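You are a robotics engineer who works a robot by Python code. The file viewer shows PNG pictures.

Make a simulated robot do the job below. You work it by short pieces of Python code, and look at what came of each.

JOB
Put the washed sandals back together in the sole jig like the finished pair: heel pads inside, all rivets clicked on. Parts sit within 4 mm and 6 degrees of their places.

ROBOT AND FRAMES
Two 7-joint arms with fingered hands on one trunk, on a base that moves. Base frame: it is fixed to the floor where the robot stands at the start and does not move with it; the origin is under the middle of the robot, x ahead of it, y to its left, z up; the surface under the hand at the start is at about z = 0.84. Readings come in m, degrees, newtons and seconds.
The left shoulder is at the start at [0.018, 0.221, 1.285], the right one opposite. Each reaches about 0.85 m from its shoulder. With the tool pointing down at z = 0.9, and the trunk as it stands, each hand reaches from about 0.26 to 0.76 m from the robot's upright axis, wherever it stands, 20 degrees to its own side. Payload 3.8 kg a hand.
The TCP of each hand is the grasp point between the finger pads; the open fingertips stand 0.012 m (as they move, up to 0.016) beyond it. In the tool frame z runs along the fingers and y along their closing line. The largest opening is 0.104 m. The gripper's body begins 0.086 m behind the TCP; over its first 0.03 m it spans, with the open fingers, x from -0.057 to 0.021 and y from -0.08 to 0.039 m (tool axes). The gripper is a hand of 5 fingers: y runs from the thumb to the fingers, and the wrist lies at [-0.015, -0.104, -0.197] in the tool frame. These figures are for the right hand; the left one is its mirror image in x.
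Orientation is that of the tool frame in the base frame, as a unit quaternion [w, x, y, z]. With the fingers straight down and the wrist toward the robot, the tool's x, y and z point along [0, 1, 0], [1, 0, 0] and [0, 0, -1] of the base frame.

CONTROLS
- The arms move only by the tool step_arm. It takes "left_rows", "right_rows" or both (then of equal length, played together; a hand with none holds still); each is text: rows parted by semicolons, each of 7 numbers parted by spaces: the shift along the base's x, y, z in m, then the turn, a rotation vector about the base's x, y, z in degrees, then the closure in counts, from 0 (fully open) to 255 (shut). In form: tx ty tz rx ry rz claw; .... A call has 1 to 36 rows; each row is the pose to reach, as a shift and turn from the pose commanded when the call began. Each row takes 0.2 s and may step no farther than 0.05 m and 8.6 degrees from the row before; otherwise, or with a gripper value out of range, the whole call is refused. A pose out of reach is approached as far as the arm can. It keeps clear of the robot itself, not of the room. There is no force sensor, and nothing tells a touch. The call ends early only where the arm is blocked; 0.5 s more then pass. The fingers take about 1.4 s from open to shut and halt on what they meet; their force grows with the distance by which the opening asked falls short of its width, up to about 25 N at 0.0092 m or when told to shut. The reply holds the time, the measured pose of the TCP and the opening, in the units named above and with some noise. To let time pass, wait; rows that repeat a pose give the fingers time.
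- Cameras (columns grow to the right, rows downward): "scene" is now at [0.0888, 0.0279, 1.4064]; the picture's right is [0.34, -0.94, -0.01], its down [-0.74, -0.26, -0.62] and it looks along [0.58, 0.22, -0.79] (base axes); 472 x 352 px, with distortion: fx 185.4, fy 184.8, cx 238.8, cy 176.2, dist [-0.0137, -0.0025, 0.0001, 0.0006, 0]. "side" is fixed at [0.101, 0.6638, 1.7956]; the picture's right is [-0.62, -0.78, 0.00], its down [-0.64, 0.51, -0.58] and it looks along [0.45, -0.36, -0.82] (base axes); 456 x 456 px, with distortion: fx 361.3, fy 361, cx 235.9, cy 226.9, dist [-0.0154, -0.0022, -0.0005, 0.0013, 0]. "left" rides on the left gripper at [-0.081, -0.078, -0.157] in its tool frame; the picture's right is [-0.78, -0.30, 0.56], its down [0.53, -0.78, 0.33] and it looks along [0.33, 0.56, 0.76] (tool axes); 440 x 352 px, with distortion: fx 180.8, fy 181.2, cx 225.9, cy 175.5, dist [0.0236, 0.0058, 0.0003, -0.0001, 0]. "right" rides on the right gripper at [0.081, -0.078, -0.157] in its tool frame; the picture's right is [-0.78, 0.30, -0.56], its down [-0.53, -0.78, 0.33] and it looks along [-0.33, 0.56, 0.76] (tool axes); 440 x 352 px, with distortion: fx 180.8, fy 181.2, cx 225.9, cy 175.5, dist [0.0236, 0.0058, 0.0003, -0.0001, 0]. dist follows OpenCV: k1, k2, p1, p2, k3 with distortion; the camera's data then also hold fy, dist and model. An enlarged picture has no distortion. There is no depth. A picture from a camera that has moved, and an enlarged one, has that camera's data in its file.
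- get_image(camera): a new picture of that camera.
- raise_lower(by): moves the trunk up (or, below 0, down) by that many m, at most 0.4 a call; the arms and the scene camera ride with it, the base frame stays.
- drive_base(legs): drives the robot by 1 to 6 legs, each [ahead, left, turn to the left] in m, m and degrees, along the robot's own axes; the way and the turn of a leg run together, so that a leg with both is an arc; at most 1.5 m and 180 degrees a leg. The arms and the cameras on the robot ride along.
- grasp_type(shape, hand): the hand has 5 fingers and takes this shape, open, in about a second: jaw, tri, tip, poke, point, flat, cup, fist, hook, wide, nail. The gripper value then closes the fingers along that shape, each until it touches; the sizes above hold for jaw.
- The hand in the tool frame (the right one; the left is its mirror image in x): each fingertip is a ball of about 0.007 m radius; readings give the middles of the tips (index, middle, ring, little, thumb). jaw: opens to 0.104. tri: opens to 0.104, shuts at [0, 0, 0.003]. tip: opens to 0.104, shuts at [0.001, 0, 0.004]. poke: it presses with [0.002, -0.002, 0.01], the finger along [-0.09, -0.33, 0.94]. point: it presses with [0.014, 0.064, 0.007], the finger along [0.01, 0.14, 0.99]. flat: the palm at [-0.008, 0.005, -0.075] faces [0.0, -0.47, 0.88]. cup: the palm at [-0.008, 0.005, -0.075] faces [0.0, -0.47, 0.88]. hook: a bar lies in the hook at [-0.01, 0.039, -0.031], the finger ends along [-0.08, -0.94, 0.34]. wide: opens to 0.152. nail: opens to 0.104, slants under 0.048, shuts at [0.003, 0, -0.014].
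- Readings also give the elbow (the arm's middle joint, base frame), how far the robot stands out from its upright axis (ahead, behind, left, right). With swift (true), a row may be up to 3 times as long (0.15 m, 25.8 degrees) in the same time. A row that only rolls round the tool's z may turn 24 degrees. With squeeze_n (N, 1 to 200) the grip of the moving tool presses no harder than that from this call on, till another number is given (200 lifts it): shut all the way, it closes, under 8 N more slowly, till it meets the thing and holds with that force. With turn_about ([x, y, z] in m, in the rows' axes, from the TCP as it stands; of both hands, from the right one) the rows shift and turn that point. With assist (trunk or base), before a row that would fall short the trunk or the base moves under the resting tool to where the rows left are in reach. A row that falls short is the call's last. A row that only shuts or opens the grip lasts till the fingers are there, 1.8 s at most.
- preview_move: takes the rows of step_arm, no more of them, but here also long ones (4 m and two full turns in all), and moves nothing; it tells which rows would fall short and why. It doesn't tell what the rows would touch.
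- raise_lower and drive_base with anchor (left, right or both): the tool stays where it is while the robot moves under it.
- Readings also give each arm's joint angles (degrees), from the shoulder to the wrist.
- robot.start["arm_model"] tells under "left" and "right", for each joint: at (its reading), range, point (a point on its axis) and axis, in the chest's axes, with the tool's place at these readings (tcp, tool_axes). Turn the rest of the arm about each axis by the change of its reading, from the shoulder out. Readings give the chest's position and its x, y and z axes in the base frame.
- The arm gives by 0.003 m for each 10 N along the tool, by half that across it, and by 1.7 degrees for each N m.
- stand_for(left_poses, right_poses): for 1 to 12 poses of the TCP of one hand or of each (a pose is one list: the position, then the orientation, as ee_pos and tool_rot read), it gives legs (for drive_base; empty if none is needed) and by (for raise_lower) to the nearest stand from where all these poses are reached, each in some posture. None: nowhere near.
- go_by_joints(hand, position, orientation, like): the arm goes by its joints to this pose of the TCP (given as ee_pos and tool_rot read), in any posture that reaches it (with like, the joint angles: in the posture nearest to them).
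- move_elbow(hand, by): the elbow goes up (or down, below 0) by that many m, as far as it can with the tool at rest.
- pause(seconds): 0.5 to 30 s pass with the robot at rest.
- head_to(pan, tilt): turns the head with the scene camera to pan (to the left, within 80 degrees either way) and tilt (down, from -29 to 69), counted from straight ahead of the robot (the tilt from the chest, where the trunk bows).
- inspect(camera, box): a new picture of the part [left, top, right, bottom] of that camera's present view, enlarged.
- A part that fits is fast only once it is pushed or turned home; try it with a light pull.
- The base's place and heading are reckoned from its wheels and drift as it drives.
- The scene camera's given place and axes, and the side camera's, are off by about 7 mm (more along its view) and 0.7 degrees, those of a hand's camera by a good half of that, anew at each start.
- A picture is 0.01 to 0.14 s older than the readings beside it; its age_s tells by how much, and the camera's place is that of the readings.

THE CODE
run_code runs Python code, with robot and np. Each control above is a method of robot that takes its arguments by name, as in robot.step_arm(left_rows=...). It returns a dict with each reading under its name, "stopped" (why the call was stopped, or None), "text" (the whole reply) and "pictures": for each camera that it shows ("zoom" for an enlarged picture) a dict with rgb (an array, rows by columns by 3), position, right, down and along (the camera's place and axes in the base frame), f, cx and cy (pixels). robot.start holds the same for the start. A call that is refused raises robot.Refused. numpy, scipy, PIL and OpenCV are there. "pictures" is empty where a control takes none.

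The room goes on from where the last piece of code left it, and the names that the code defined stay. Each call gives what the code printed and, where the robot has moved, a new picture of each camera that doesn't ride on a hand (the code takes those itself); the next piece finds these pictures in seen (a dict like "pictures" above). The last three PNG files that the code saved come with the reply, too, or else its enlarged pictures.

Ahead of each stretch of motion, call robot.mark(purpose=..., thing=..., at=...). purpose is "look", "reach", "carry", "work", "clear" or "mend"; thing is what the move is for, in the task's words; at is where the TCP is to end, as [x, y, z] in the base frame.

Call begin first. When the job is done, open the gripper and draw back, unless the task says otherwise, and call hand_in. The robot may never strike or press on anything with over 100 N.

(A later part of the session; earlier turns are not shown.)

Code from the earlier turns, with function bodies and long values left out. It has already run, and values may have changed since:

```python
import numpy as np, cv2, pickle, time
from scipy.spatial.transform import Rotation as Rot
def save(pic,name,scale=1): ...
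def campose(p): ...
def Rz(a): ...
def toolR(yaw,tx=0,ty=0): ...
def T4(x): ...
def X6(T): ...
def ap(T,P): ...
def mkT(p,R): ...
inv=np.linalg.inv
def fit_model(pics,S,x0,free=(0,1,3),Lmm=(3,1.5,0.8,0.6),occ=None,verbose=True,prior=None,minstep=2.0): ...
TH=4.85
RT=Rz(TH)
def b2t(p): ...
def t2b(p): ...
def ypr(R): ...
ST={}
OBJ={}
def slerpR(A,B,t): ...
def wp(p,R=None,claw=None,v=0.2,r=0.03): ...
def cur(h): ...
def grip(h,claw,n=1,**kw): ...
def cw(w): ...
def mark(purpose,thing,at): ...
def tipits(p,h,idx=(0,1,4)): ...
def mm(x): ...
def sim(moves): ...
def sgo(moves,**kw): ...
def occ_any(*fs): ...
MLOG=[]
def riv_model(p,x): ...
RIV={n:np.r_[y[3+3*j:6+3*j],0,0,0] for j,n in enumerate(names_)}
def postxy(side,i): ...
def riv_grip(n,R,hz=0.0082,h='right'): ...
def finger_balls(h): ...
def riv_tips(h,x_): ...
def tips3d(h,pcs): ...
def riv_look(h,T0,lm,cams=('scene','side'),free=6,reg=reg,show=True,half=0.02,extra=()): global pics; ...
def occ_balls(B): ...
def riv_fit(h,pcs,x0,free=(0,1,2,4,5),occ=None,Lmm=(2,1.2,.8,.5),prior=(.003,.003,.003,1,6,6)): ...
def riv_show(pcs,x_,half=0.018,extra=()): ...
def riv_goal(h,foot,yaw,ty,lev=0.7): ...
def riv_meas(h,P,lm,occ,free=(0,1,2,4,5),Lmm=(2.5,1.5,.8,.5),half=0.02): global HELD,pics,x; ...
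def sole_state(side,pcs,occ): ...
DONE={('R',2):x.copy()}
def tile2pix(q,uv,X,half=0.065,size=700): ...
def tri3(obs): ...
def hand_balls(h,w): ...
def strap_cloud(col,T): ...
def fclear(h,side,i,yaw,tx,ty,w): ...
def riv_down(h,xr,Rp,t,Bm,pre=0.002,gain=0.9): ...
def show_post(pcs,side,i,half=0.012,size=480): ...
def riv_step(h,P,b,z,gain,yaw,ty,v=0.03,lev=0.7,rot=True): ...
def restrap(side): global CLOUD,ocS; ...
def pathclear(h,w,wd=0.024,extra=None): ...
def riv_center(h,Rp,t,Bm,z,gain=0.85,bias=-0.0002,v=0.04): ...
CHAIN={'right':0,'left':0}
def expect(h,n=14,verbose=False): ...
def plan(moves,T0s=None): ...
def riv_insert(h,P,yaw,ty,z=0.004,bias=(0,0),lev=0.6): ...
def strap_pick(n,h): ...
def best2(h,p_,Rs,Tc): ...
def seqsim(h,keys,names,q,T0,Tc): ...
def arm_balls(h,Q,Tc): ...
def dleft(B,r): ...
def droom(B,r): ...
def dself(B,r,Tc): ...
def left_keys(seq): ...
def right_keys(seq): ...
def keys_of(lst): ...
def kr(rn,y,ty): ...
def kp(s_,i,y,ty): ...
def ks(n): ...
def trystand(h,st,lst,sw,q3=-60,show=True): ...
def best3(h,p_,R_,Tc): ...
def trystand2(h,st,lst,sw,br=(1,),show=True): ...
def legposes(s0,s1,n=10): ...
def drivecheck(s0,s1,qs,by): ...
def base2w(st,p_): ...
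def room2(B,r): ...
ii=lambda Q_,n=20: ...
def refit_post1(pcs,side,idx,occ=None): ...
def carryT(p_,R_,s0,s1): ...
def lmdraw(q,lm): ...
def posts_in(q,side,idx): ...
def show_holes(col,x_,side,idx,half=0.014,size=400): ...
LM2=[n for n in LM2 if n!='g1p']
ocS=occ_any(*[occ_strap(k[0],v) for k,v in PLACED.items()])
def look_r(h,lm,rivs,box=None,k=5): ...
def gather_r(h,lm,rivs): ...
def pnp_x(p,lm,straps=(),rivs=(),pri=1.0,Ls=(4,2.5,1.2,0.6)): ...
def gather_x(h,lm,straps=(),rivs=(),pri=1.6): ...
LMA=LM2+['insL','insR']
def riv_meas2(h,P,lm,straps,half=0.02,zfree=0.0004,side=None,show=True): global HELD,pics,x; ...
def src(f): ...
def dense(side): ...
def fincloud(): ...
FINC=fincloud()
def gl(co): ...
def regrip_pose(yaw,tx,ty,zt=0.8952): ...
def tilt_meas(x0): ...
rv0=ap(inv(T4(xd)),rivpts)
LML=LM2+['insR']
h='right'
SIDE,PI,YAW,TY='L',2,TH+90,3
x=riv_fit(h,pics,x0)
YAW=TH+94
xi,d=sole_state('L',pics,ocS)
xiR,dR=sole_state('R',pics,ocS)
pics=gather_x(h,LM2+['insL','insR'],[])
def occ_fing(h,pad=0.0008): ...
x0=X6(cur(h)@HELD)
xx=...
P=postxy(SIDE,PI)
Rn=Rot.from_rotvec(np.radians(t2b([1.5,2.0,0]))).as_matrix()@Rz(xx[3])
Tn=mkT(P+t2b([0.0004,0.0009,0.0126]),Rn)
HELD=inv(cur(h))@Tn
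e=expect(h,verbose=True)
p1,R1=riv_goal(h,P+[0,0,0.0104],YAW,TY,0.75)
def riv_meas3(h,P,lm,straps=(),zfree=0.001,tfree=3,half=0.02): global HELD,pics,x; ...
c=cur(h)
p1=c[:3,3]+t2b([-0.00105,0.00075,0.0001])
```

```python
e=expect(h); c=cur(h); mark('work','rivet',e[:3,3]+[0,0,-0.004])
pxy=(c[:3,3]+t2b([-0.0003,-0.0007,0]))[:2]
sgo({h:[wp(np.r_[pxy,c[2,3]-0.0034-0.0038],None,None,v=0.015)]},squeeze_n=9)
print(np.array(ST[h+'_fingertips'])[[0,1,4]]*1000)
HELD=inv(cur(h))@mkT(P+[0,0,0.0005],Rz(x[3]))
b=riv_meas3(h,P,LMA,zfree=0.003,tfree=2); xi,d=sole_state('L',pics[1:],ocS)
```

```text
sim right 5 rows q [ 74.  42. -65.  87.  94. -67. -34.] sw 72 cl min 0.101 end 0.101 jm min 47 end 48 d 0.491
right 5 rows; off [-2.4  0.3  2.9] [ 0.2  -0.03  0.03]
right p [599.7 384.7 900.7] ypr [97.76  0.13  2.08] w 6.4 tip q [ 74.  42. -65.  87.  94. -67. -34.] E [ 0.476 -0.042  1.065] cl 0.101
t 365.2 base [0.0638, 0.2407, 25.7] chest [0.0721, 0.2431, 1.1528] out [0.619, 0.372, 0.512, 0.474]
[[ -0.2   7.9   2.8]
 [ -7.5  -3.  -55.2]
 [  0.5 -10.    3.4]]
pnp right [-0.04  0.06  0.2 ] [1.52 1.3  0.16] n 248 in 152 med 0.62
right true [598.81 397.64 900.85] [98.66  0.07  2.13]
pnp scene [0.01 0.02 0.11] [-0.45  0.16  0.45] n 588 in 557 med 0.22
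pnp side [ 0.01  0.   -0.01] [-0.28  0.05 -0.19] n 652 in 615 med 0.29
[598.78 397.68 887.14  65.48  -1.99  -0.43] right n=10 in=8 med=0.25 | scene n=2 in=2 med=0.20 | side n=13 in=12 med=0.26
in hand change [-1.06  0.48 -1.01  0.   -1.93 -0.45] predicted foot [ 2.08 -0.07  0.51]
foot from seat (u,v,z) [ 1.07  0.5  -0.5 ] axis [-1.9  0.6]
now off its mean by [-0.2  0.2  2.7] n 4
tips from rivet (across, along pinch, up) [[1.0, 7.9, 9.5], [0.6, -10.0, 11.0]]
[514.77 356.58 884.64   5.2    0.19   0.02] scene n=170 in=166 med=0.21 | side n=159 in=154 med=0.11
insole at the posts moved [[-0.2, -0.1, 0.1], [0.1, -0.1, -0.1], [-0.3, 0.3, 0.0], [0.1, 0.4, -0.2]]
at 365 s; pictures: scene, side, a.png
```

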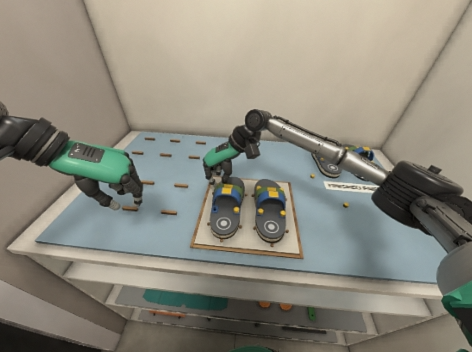

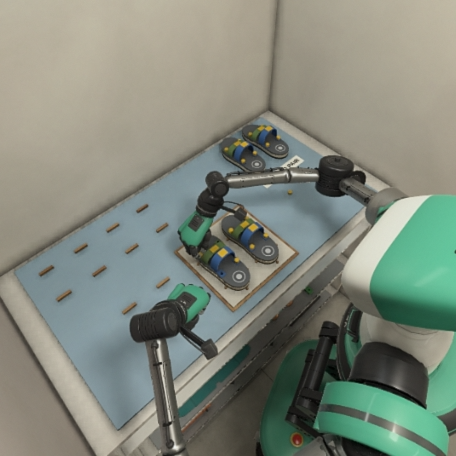

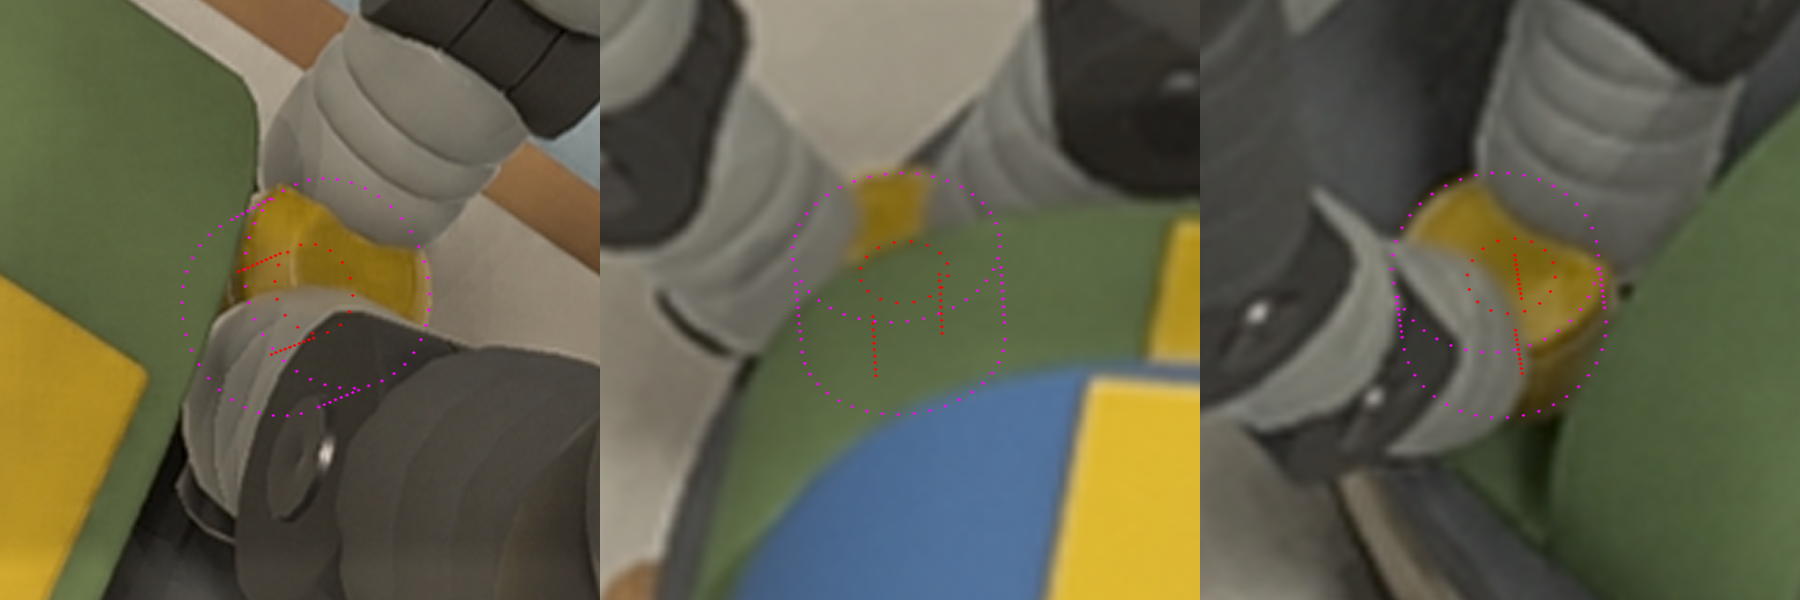

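```python
e=expect(h); c=cur(h); print(e[:3,3]*1000)
tgt=np.r_[(P+t2b([0.0003,0.0,0])-c[:3,:3]@np.array([0.0007,0,0.0037]))[:2],0.8987]; print((tgt-e[:3,3])*1000)
sgo({h:[wp(tgt,None,cw(0.020),v=0.02)]},hold=1)
pics=gather_x(h,LMA); expect(h,verbose=True)
x0=np.r_[P+[0,0,0.0005],0,0,0]; x=fit_model(pics,riv_model,x0,free=(0,1,2,4,5),occ=occ_any(ocS,occ_fing(h)),Lmm=(2,1.2,.8,.5),prior=[.001,.001,.001,1,2,2],minstep=1.0); print('from seat',((x[:3]-P)@RT*1000).round(2)); t,Bm=riv_tips(h,x); riv_show(pics,x,0.025)
```

```text
[599.0242 397.4375 898.1956]
[-0.142  -0.1894  0.5044]
sim right 3 rows q [ 74.  42. -65.  87.  94. -67. -34.] sw 72 cl min 0.100 end 0.100 jm min 48 end 48 d 0.491
right 4 rows; off [1.8 0.6 0.2] [-0.19 -0.02 -0.01]
right p [601.6 384.9 898.7] ypr [97.75  0.33  2.09] w 22.7 tip q [ 74.  42. -65.  87.  94. -67. -34.] E [ 0.475 -0.041  1.066] cl 0.101
t 367.4 base [0.0638, 0.2407, 25.7] chest [0.0726, 0.2433, 1.1528] out [0.619, 0.373, 0.512, 0.474]
pnp right [ 0.01 -0.01  0.18] [ 0.28  0.4  -0.27] n 261 in 149 med 0.64
right true [599.18 396.96 898.38] [98.71  0.26  2.2 ]
pnp scene [0.   0.02 0.11] [-0.42  0.26  0.45] n 595 in 567 med 0.20
pnp side [ 0.01  0.   -0.  ] [-0.27  0.1  -0.15] n 658 in 620 med 0.28
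now off its mean by [ 0.2 -0.1 -0.1] n 5
[597.74 397.55 888.4    0.     1.69   0.75] right n=54 in=43 med=0.34 | scene n=25 in=20 med=0.57 | side n=61 in=41 med=0.60
from seat [0.02 0.45 0.76]
tips from rivet (across, along pinch, up) [[-0.3, 16.6, 5.7], [-0.7, -18.4, 7.4]]
at 367 s; pictures: scene, side, a.png
```

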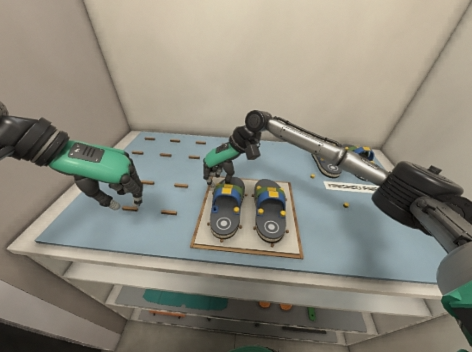

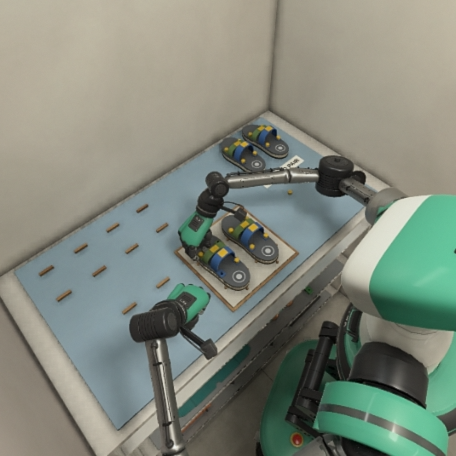

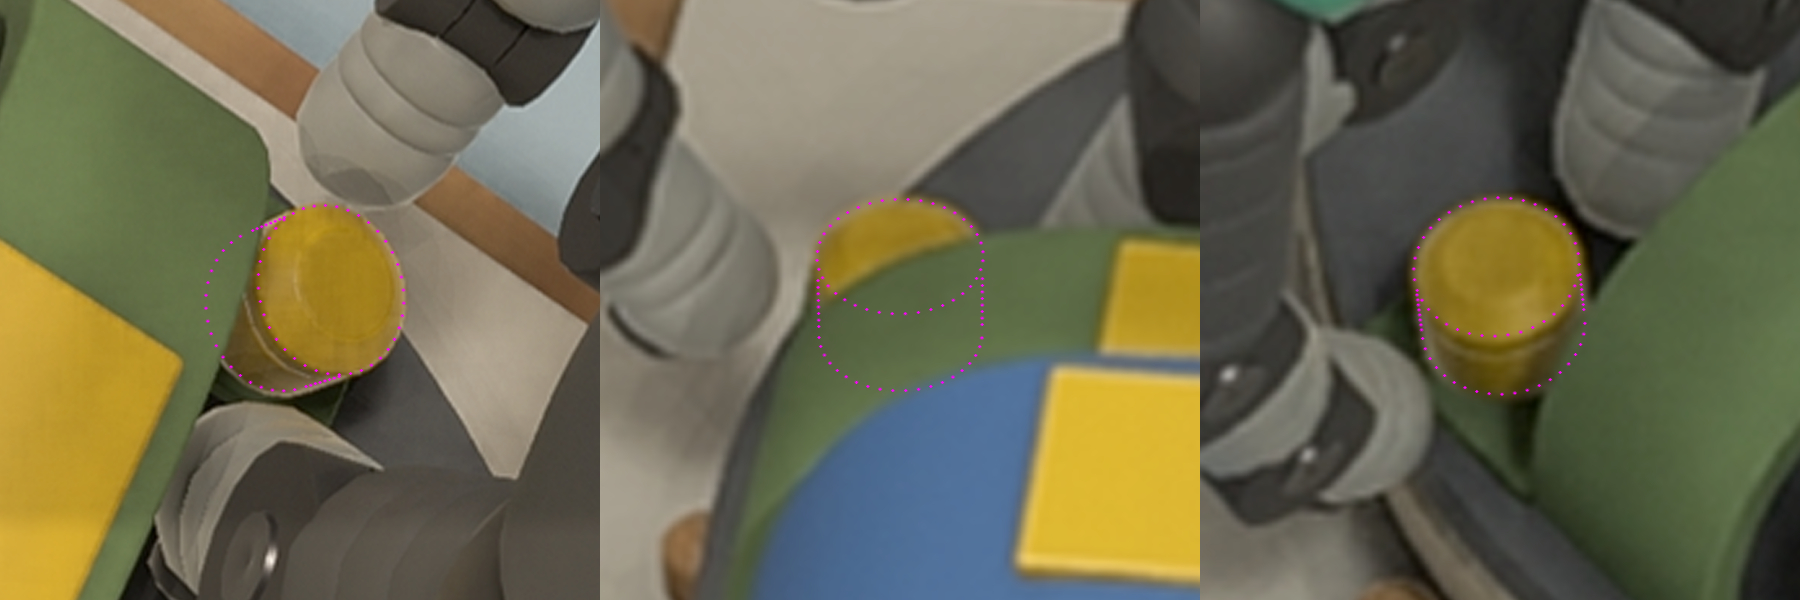

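```python
xi,d0=sole_state('L',pics[1:],ocS); b0=x[:3]-P
grip(h,255,squeeze_n=6)
e=expect(h); zseat=e[2,3]
sgo({h:[wp(e[:3,3]+[0,0,0.0042],None,None,v=0.02)]})
pics=gather_x(h,LML,['bR']); expect(h,verbose=True); xi,d=sole_state('L',pics[1:],ocS)
x0=np.r_[P+b0+[0,0,0.002],0,0,0]; x=fit_model(pics,riv_model,x0,free=(0,1,2,4,5),occ=occ_any(ocS,occ_fing(h)),Lmm=(2,1.2,.8,.5),prior=[.001,.001,.002,1,2,2],minstep=1.0); b=x[:3]-P; riv_tips(h,x)
print('rivet rose',(b-b0)[2]*1000,'sole rose',((d-d0)[:,2]*1000).round(1)); riv_show(pics,x,0.025)
```

```text
[514.75 356.56 884.65   5.12   0.2    0.06] scene n=182 in=179 med=0.16 | side n=156 in=150 med=0.13
insole at the posts moved [[-0.2, -0.1, 0.1], [0.0, -0.1, -0.1], [-0.2, 0.2, -0.0], [0.0, 0.2, -0.2]]
right w 13.6 [[0.1, 12.2, 4.2], [-9.0, -3.4, -48.8], [-25.6, -6.9, -56.9], [-36.1, -8.1, -63.2], [0.4, -13.2, 2.0]]
sim right 3 rows q [ 75.  42. -65.  87.  94. -67. -34.] sw 72 cl min 0.101 end 0.102 jm min 48 end 48 d 0.490
right 3 rows; off [-0.4 -1.  -1.4] [0.2  0.07 0.04]
right p [601.  384.  901.6] ypr [97.78  0.13  2.12] w 11.9 tip q [ 75.  42. -65.  87.  94. -68. -34.] E [ 0.475 -0.042  1.065] cl 0.102
t 369.6 base [0.0638, 0.2407, 25.7] chest [0.0727, 0.2434, 1.1528] out [0.619, 0.372, 0.512, 0.474]
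pnp right [ 0.01 -0.06  0.08] [0.47 1.38 0.44] n 138 in 115 med 0.27
right true [598.68 397.07 901.95] [98.84  0.12  2.22]
pnp scene [-0.01 -0.    0.06] [-0.35  0.14  0.61] n 597 in 559 med 0.23
pnp side [ 0.   -0.   -0.01] [-0.31 -0.04 -0.11] n 674 in 638 med 0.27
now off its mean by [-0.2 -0.  -0.6] n 6
[514.25 356.11 886.34   5.43   1.67  -0.66] scene n=187 in=175 med=0.19 | side n=181 in=158 med=0.14
insole at the posts moved [[-0.9, -0.6, 2.5], [-0.3, -0.5, 0.8], [-1.0, 0.2, 3.6], [-0.4, 0.3, 1.6]]
[597.35 397.48 891.49   0.     2.08  -2.06] right n=31 in=26 med=0.24 | scene n=14 in=13 med=0.34 | side n=36 in=29 med=0.28
tips from rivet (across, along pinch, up) [[-0.2, 11.6, 6.3], [-0.6, -13.3, 7.8]]
rivet rose 3.091103296892883 sole rose [2.4 0.9 3.6 1.9]
at 370 s; pictures: scene, side, a.png
```

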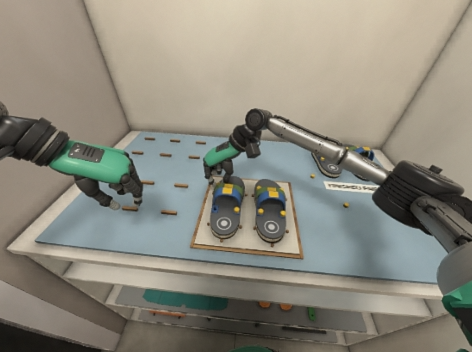

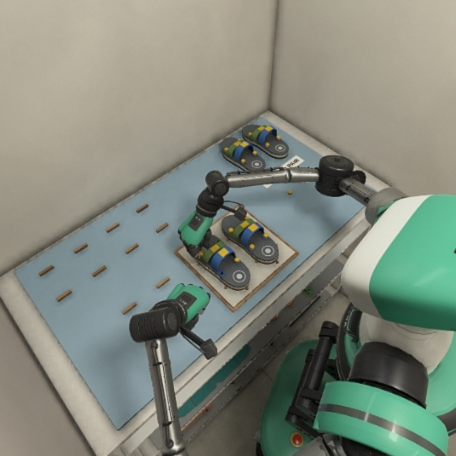

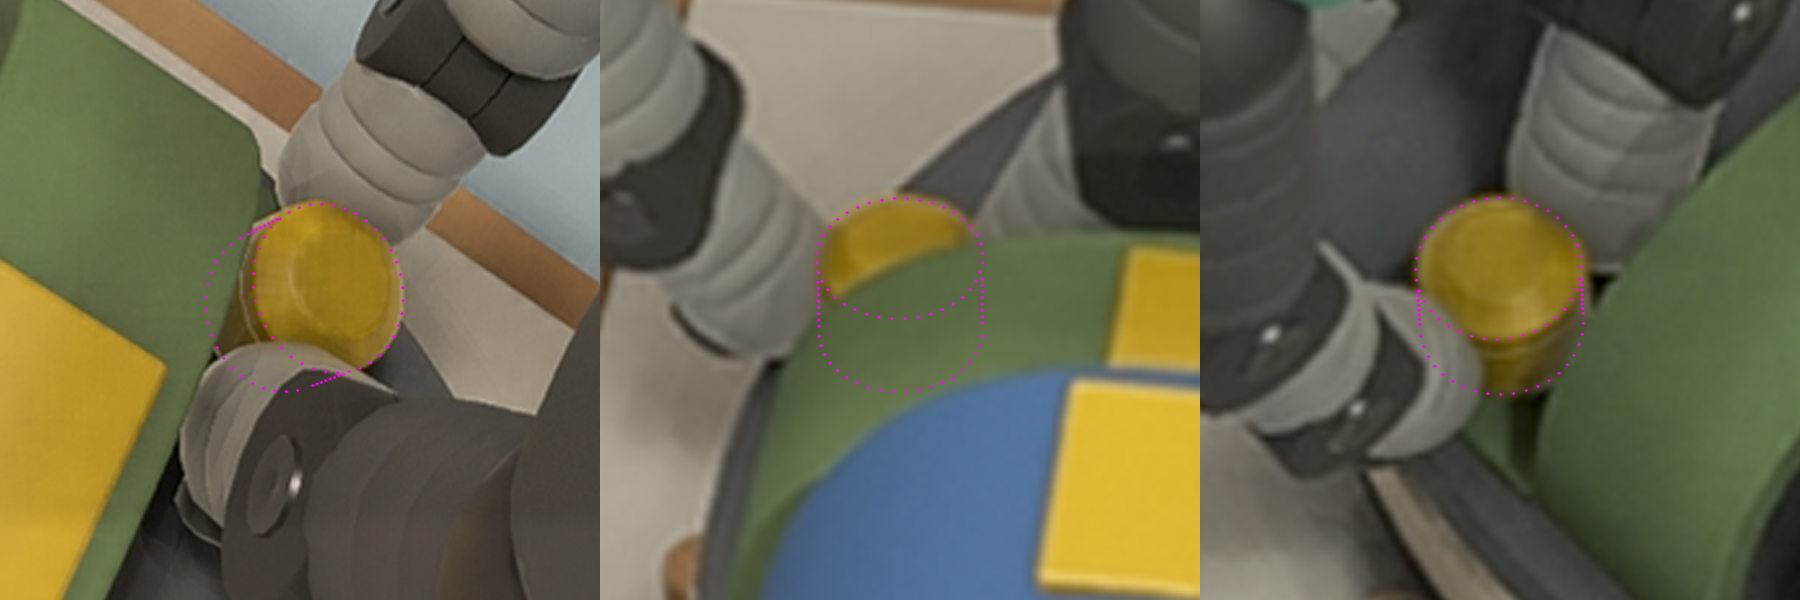

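```python
e=expect(h)
sgo({h:[wp(e[:3,3]+t2b([0.0005,0,-0.0038]),None,None,v=0.015)]})
mark('clear','rivet',e[:3,3]+[0,0,0.07])
grip(h,cw(0.023))
pics=gather_x(h,LML,['bR']); xi,d=sole_state('L',pics[1:],ocS)
x0=np.r_[P+d[PI],0,0,0]; x=fit_model(pics,riv_model,x0,free=(0,1,2,4,5),occ=occ_any(ocS,occ_fing(h)),Lmm=(2,1.2,.8,.5),prior=[.001,.001,.001,1,2,2],minstep=1.0); print('from post',((x[:3]-x0[:3])@RT*1000).round(2)); t,Bm=riv_tips(h,x); riv_show(pics,x,0.025)
DONE[(SIDE,PI)]=x; RIV.pop('r7'); print(b2t(xi[:3])*1000,xi[3]-TH); OBJ['insL']['x'][[0,1,3]]=xi[[0,1,3]]
RN='r6'; Rp=toolR(TH+45,0,3); g=riv_grip(RN,Rp); c=cur(h); hov=g+[0,0,0.013]
for yw in(80,84,90,94): print(yw,[fclear('right','L',3,yw,0,ty,w_) for ty in(0,3) for w_ in(.011,.024)])
w=[wp(c[:3,3]+t2b([0.002,0,0.028]),None,None,v=0.09,r=0.008),wp(c[:3,3]+t2b([0.045,-0.02,0.062]),slerpR(c[:3,:3],Rp,0.1),None,v=0.18,r=0.03),wp(g+t2b([-0.005,0.03,0.085]),Rp,None,v=0.25,r=0.04),wp(g+[0,0,0.03],Rp,None,v=0.12,r=0.008),wp(hov,Rp,None,v=0.07)]
RVC=np.vstack([ap(T4(v),rv0) for v in list(DONE.values())+[RIV['r3']]])
pathclear(h,w,0.023,np.vstack([FINC,RVC])); sim({h:w})
```

```text
sim right 3 rows q [ 74.  42. -65.  87.  94. -67. -34.] sw 72 cl min 0.100 end 0.100 jm min 48 end 48 d 0.491
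right 3 rows; off [ 0.  -0.4 -0.2] [-0.12 -0.02 -0.  ]
right p [601.7 383.7 898.3] ypr [97.78  0.25  2.13] w 11.7 tip q [ 74.  42. -65.  87.  94. -67. -34.] E [ 0.477 -0.041  1.066] cl 0.101
t 370.7 base [0.0638, 0.2407, 25.7] chest [0.0727, 0.2434, 1.1528] out [0.619, 0.373, 0.512, 0.474]
right w 21.7 [[0.0, 18.0, 4.5], [-8.3, -4.0, -49.5], [-25.0, -5.9, -58.3], [-37.0, -7.1, -62.9], [-0.1, -19.3, 2.4]]
pnp right [-0.01 -0.04  0.19] [ 0.08  0.26 -0.26] n 135 in 118 med 0.24
right true [599.58 397.15 899.68] [98.84  0.24  2.23]
pnp scene [-0.01  0.    0.08] [-0.39  0.24  0.64] n 603 in 567 med 0.25
pnp side [ 0.   -0.   -0.01] [-0.3  -0.02 -0.12] n 676 in 642 med 0.27
[514.65 356.41 884.85   5.21   0.24   0.08] scene n=185 in=181 med=0.16 | side n=158 in=150 med=0.13
insole at the posts moved [[-0.3, -0.3, 0.3], [-0.0, -0.2, 0.1], [-0.4, 0.2, 0.2], [-0.1, 0.2, -0.1]]
[597.31 397.4  888.69   0.     1.44   0.76] right n=57 in=45 med=0.35 | scene n=26 in=22 med=0.35 | side n=63 in=42 med=0.49
from post [-0.04  0.14  0.87]
tips from rivet (across, along pinch, up) [[-1.1, 17.4, 6.7], [-1.6, -19.9, 8.4]]
[542.9435 311.6174 884.8512] 0.3623978629671152
80 ['5.1 t2', '8.3 i1', '5.1 t2', '8.6 t2']
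84 ['5.6 i1', '6.1 i1', '5.9 t2', '7.3 i1']
90 ['3.0 i1', '2.9 i1', '4.1 i1', '4.1 i1']
94 ['1.2 i1', '0.8 i1', '2.4 i1', '1.9 i1']
clear [4.4, 8.9, 23.6, 54.4, 63.7, 63.3, 62.8, 74.5, 98.8, 97.9, 71.3, 51.2, 37.9, 35.6, 33.6]
[[631, 345, 902], [632, 345, 916], [643, 340, 936], [669, 325, 955], [687, 286, 960], [700, 241, 957], [713, 197, 955], [725, 152, 953], [738, 107, 950], [749, 68, 944], [754, 45, 928], [757, 34, 908], [758, 26, 889], [758, 25, 878], [758, 25, 876]]
sim right 15 rows q [ 63.  77. -60.  82. 101. -51. -26.] sw 83 cl min 0.091 end 0.092 jm min 42 end 62 d 0.508
at 372 s; pictures: scene, side, a.png
```

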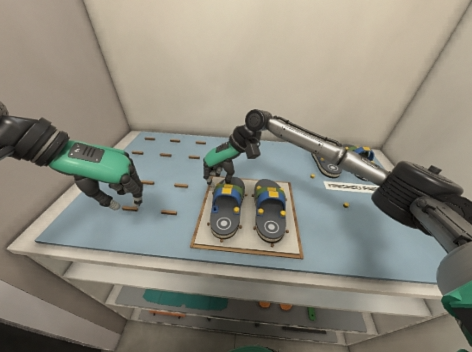

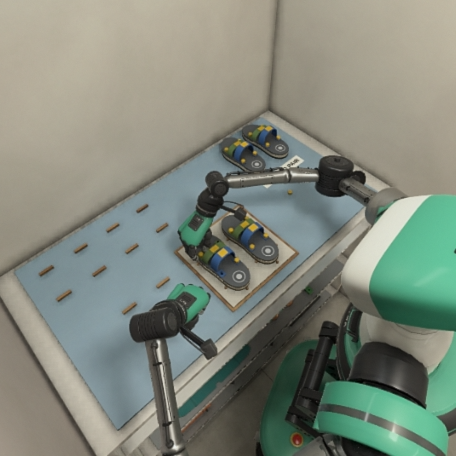

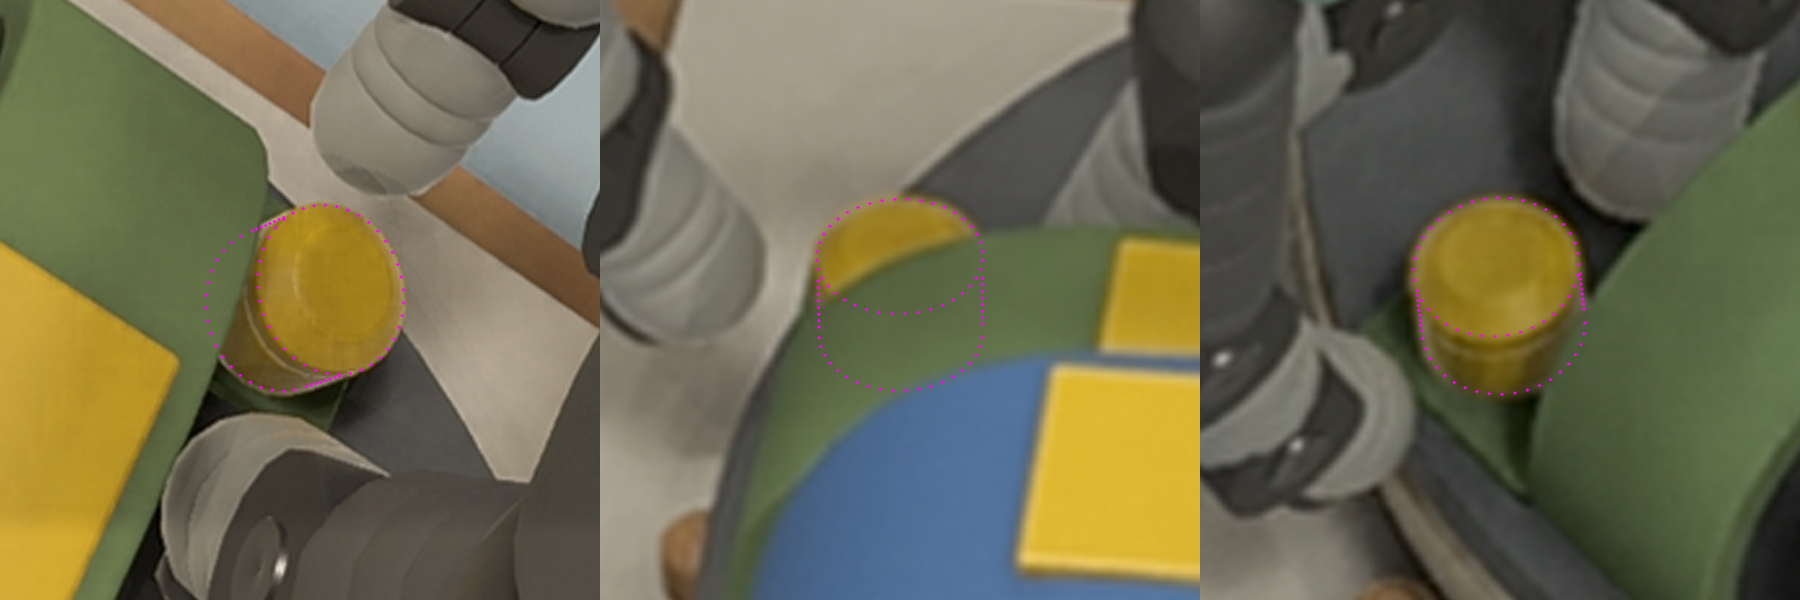

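```python
mark('reach','rivet',g); CHAIN[h]=0
sgo({h:w})
pics=gather_x(h,LM2+['insR'],['bR']); expect(h,verbose=True)
x0=RIV[RN].copy(); x0[2]=0.851
xr=riv_fit(h,pics,x0,free=(0,1,2)); print(mm(xr-x0)); t,Bm=riv_tips(h,xr); tp=tips3d(h,pics); print('seen tips',(((tp-xr[:3])@Bm)*1000).round(1).tolist()); riv_show(pics,xr,0.03,tipits(pics[0],h,(0,4)))
```

```text
sim right 15 rows q [ 63.  77. -60.  82. 101. -51. -26.] sw 83 cl min 0.091 end 0.092 jm min 42 end 62 d 0.508
right 15 rows; off [-0.5  0.6 -1.8] [0.01 0.05 0.14]
right p [750.1  75.4 874.6] ypr [49.03 -0.05  2.93] w 21.8 tip q [ 66.  77. -63.  82. 102. -51. -26.] E [ 0.386 -0.188  1.108] cl 0.086
t 375.6 base [0.0638, 0.2407, 25.7] chest [0.0733, 0.2435, 1.1525] out [0.6, 0.373, 0.512, 0.561]
pnp right [-0.11  0.02 -0.02] [-0.11  0.74  0.77] n 157 in 103 med 0.47
right true [753.32  90.43 875.35] [50.08  0.03  2.88]
pnp scene [-0. -0.  0.] [-0.37  0.26  0.39] n 685 in 651 med 0.26
pnp side [ 0. -0. -0.] [-0.26 -0.07 -0.12] n 715 in 675 med 0.26
now off its mean by [ 0.2  1.1 -0.3] n 11
[752.11  89.9  851.36   0.     0.     0.  ] right n=54 in=51 med=0.33 | scene n=59 in=59 med=0.29 | side n=72 in=69 med=0.22
[-0.41  0.21  0.36  0.    0.    0.  ]
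tips from rivet (across, along pinch, up) [[0.5, 19.2, 19.8], [0.0, -18.1, 21.3]]
tips in tool [[0.7, 18.2, 4.6], [0.6, -18.5, 3.3]]
seen tips [[0.4, 19.4, 19.4], [0.2, -17.3, 20.7]]
at 376 s; pictures: scene, side, a.png
```

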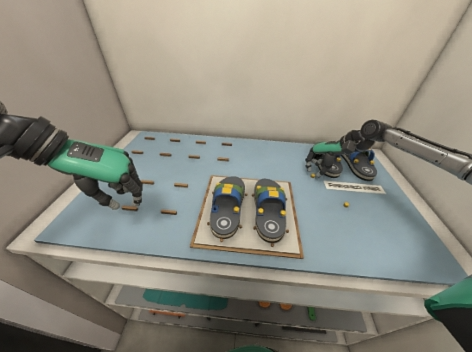

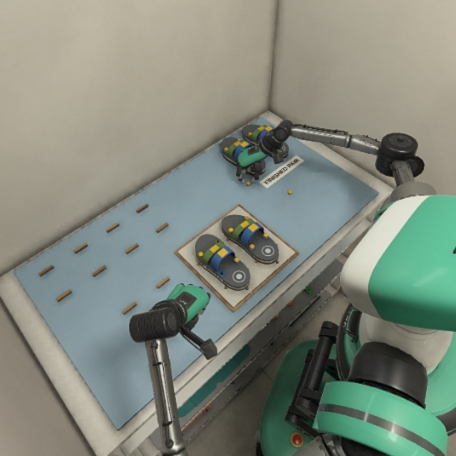

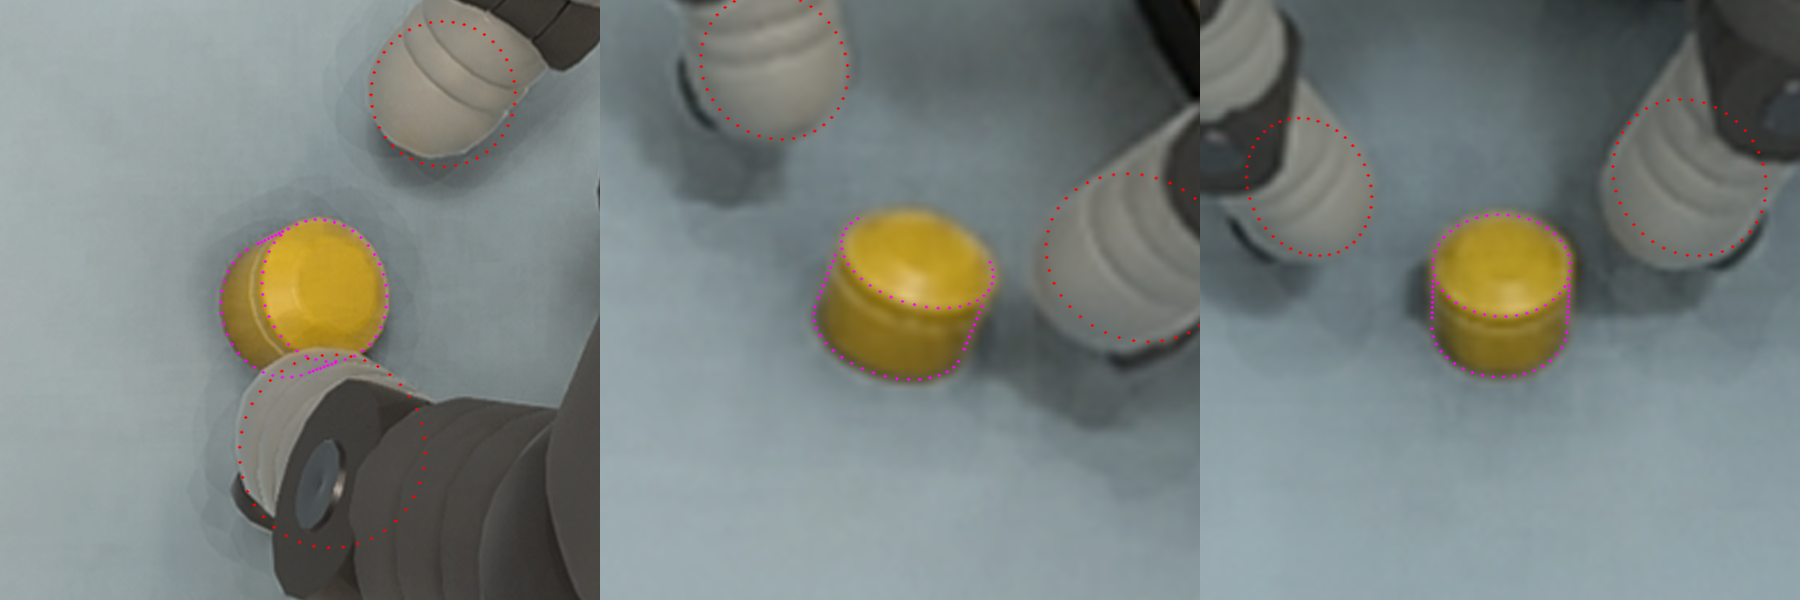

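```python
e=expect(h); c=cur(h); w=riv_center(h,Rp,t,Bm,0.8624,gain=1.0,bias=0)
for w_ in w: w_['p'][:2]-=(c[:2,3]-e[:2,3])*0.4
sgo({h:w}); CHAIN[h]=len(MLOG)-2
pics=gather_x(h,LM2+['insR'],['bR']); expect(h,verbose=True)
xr=riv_fit(h,pics,xr,free=(0,1,2)); print(mm(xr-x0)); t,Bm=riv_tips(h,xr); tp=tips3d(h,pics); print('seen tips',(((tp-xr[:3])@Bm)*1000).round(1).tolist()); riv_show(pics,xr,0.03,tipits(pics[0],h,(0,4)))
```

```text
sim right 4 rows q [ 64.  77. -64.  81. 103. -49. -27.] sw 85 cl min 0.093 end 0.094 jm min 61 end 61 d 0.509
right 4 rows; off [-0.9  0.1  1.2] [ 0.01 -0.08  0.05]
right p [748.7  74.2 862.9] ypr [48.97 -0.13  2.93] w 21.9 tip q [ 64.  77. -63.  82. 102. -49. -27.] E [ 0.385 -0.19   1.105] cl 0.086
t 376.5 base [0.0638, 0.2407, 25.7] chest [0.0732, 0.2434, 1.1525] out [0.598, 0.373, 0.512, 0.561]
pnp right [-0.08 -0.01 -0.06] [0.15 1.49 1.13] n 136 in 85 med 0.64
right true [752.11  89.98 863.99] [50.07 -0.04  2.89]
pnp scene [-0.   -0.    0.01] [-0.34  0.21  0.44] n 687 in 650 med 0.26
pnp side [ 0. -0. -0.] [-0.28 -0.08 -0.1 ] n 723 in 684 med 0.25
now off its mean by [-0.3 -0.   0.6] n 2
[752.11  89.95 851.37   0.     0.     0.  ] right n=69 in=58 med=0.31 | scene n=59 in=59 med=0.29 | side n=72 in=67 med=0.22
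[-0.41  0.26  0.37  0.    0.    0.  ]
tips from rivet (across, along pinch, up) [[1.1, 18.0, 8.5], [0.7, -19.3, 9.9]]
tips in tool [[1.0, 17.9, 4.2], [0.8, -18.7, 2.7]]
seen tips [[1.2, 17.9, 8.5], [1.0, -18.6, 9.9]]
at 377 s; pictures: scene, side, a.png
```

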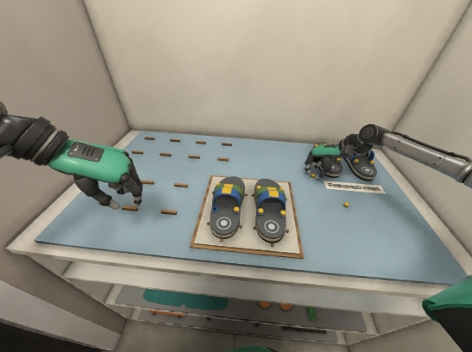

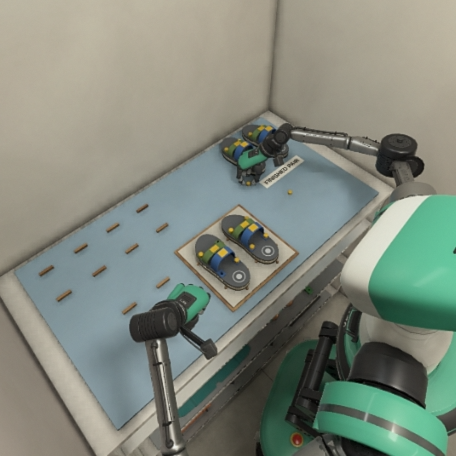

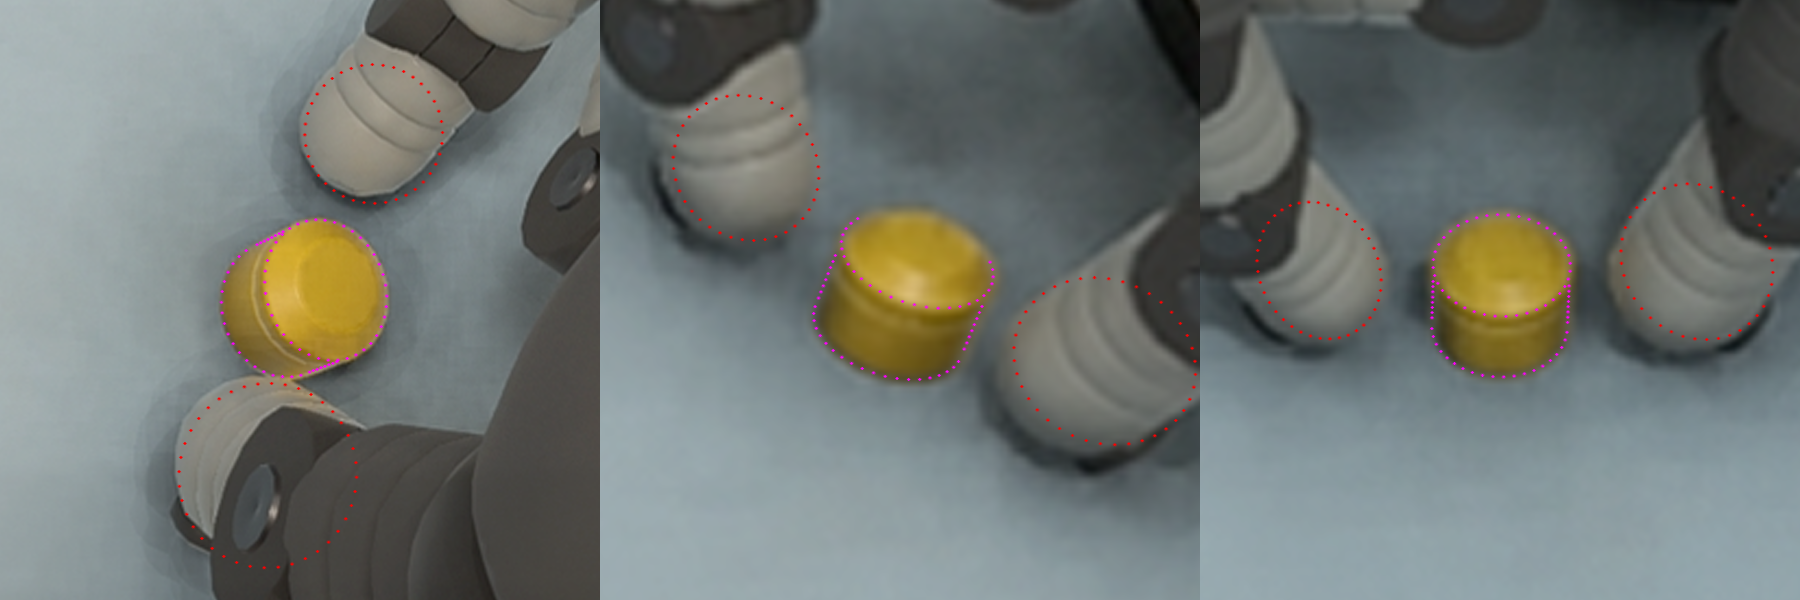

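```python
c=cur(h); e=expect(h); d_=-Bm@np.array([0.00095,0,0]); p1=np.r_[(c[:3,3]+d_)[:2]+(e[:2,3]-c[:2,3])*0.5,e[2,3]-0.0002]; print((p1-e[:3,3])@Bm*1000)
sgo({h:[wp(p1+[0,0,0.0012],None,None,v=0.012,r=0.0003),wp(p1,None,None,v=0.012)]})
pics=gather_x(h,LM2+['insR'],['bR']); expect(h,verbose=True)
xr=riv_fit(h,pics,xr,free=(0,1,2)); print(mm(xr-x0)); t,Bm=riv_tips(h,xr); tp=tips3d(h,pics); print('seen tips',(((tp-xr[:3])@Bm)*1000).round(1).tolist()); riv_show(pics,xr,0.03,tipits(pics[0],h,(0,4)))
```

```text
[-0.849  -0.1148 -0.2   ]
sim right 2 rows q [ 64.  77. -63.  81. 102. -49. -27.] sw 85 cl min 0.094 end 0.094 jm min 62 end 62 d 0.509
right 2 rows; off [-0.2  0.5  2.4] [ 0.06 -0.12 -0.06]
right p [749.3  74.  864.6] ypr [48.91 -0.25  2.88] w 21.9 tip q [ 64.  77. -63.  81. 103. -49. -27.] E [ 0.385 -0.19   1.105] cl 0.086
t 377.3 base [0.0638, 0.2407, 25.7] chest [0.0728, 0.2432, 1.1517] out [0.598, 0.372, 0.513, 0.562]
pnp right [-0.13 -0.08 -0.16] [-0.45  0.86 -0.21] n 138 in 85 med 0.41
right true [751.99  89.11 864.16] [50.08 -0.06  2.82]
pnp scene [-0. -0.  0.] [-0.41  0.22  0.47] n 688 in 650 med 0.26
pnp side [ 0. -0. -0.] [-0.28 -0.07 -0.11] n 725 in 689 med 0.25
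now off its mean by [-0.6 -0.2  0.3] n 3
[752.05  89.98 851.44   0.     0.     0.  ] right n=70 in=56 med=0.31 | scene n=59 in=59 med=0.26 | side n=72 in=67 med=0.21
[-0.46  0.29  0.44  0.    0.    0.  ]
tips from rivet (across, along pinch, up) [[0.6, 17.3, 8.6], [0.1, -20.0, 10.0]]
tips in tool [[0.4, 18.1, 4.3], [0.7, -18.6, 2.9]]
seen tips [[0.1, 17.4, 8.4], [0.4, -19.3, 9.9]]
at 377 s; pictures: scene, side, a.png
```

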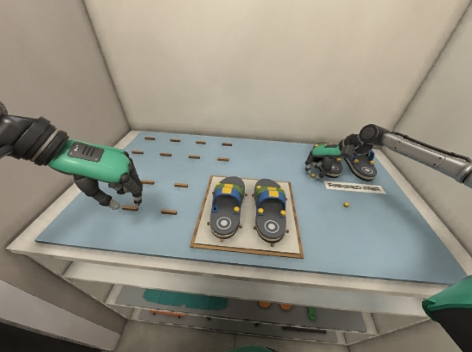

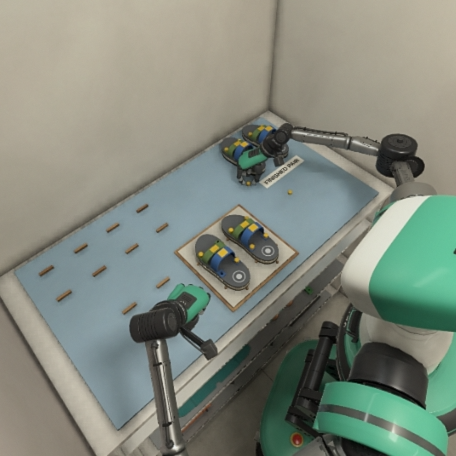

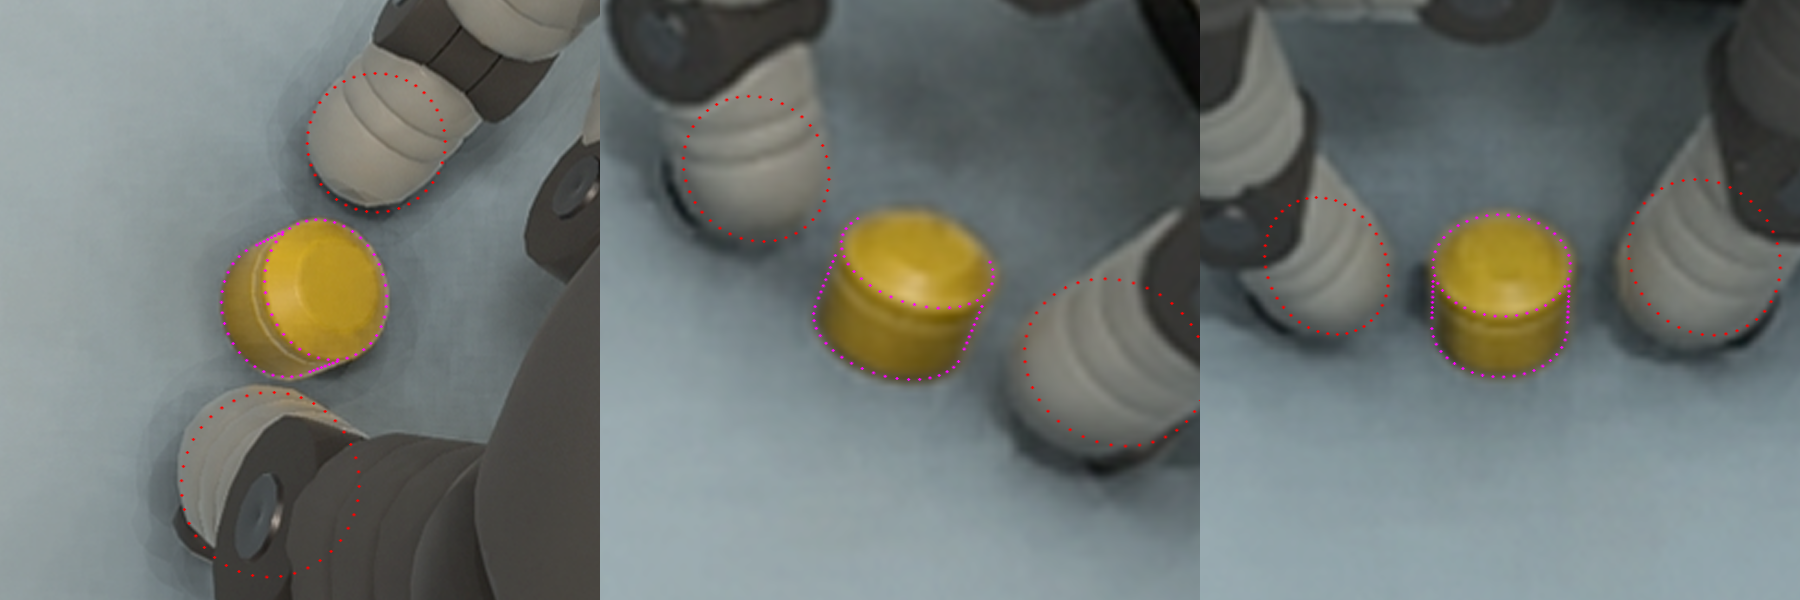

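```python
grip(h,255,squeeze_n=4)
pics=gather_x(h,LM2+['insR'],['bR'])
x=fit_model(pics,riv_model,xr,free=(0,1,2,4,5),occ=occ_fing(h),Lmm=(2,1.2,.8,.5),prior=[.002,.002,.001,1,4,4],minstep=1.0); print(mm(x-xr)); t,Bm=riv_tips(h,x); tp=tips3d(h,pics); print('seen tips',(((tp-x[:3])@Bm)*1000).round(1).tolist()); riv_show(pics,x,0.022)
restrap('L'); refit_post1(pics[1:],'L',[0,3]); print(b2t(postxy('L',3))*1000)
```

```text
right w 8.3 [[0.8, 13.3, 5.0], [-8.3, -4.2, -46.8], [-24.8, -6.5, -55.0], [-35.7, -8.2, -62.1], [0.8, -13.3, 4.0]]
pnp right [-0.13 -0.09 -0.16] [-0.51  0.83 -0.26] n 147 in 96 med 0.53
right true [752.67  89.15 864.67] [50.03 -0.15  2.8 ]
pnp scene [-0.   -0.01  0.  ] [-0.36  0.19  0.43] n 694 in 661 med 0.26
pnp side [ 0. -0. -0.] [-0.29 -0.07 -0.11] n 725 in 686 med 0.25
[752.59  90.27 851.32   0.    -0.94   0.02] right n=40 in=33 med=0.35 | scene n=32 in=32 med=0.12 | side n=41 in=39 med=0.15
[ 0.54  0.3  -0.12  0.   -0.94  0.02]
tips from rivet (across, along pinch, up) [[0.3, 12.5, 9.2], [-0.2, -14.1, 10.6]]
tips in tool [[0.6, 14.2, 4.9], [0.9, -13.1, 3.2]]
seen tips [[0.0, 13.4, 8.5], [0.2, -13.9, 10.1]]
[ 540.55  359.14  884.82 -174.04   -0.13   -0.35] scene n=227 in=190 med=0.25 | side n=221 in=207 med=0.24
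bL [ 0.01 -0.1   0.    0.34  0.    0.  ]
[576.25 362.52 885.3    5.03  -0.13   0.1 ] scene n=124 in=101 med=0.20 | side n=203 in=171 med=0.26
gL [-0.11  0.17  0.    0.34  0.    0.  ]
[515.02 357.09 866.64   5.21   0.     0.  ] scene n=44 in=43 med=0.37 | side n=50 in=46 med=0.38
L posts moved [-0.01 -0.27  0.    0.3   0.    0.  ]
[629.4066 278.3227 887.6378]
at 378 s; pictures: scene, side, a.png
```

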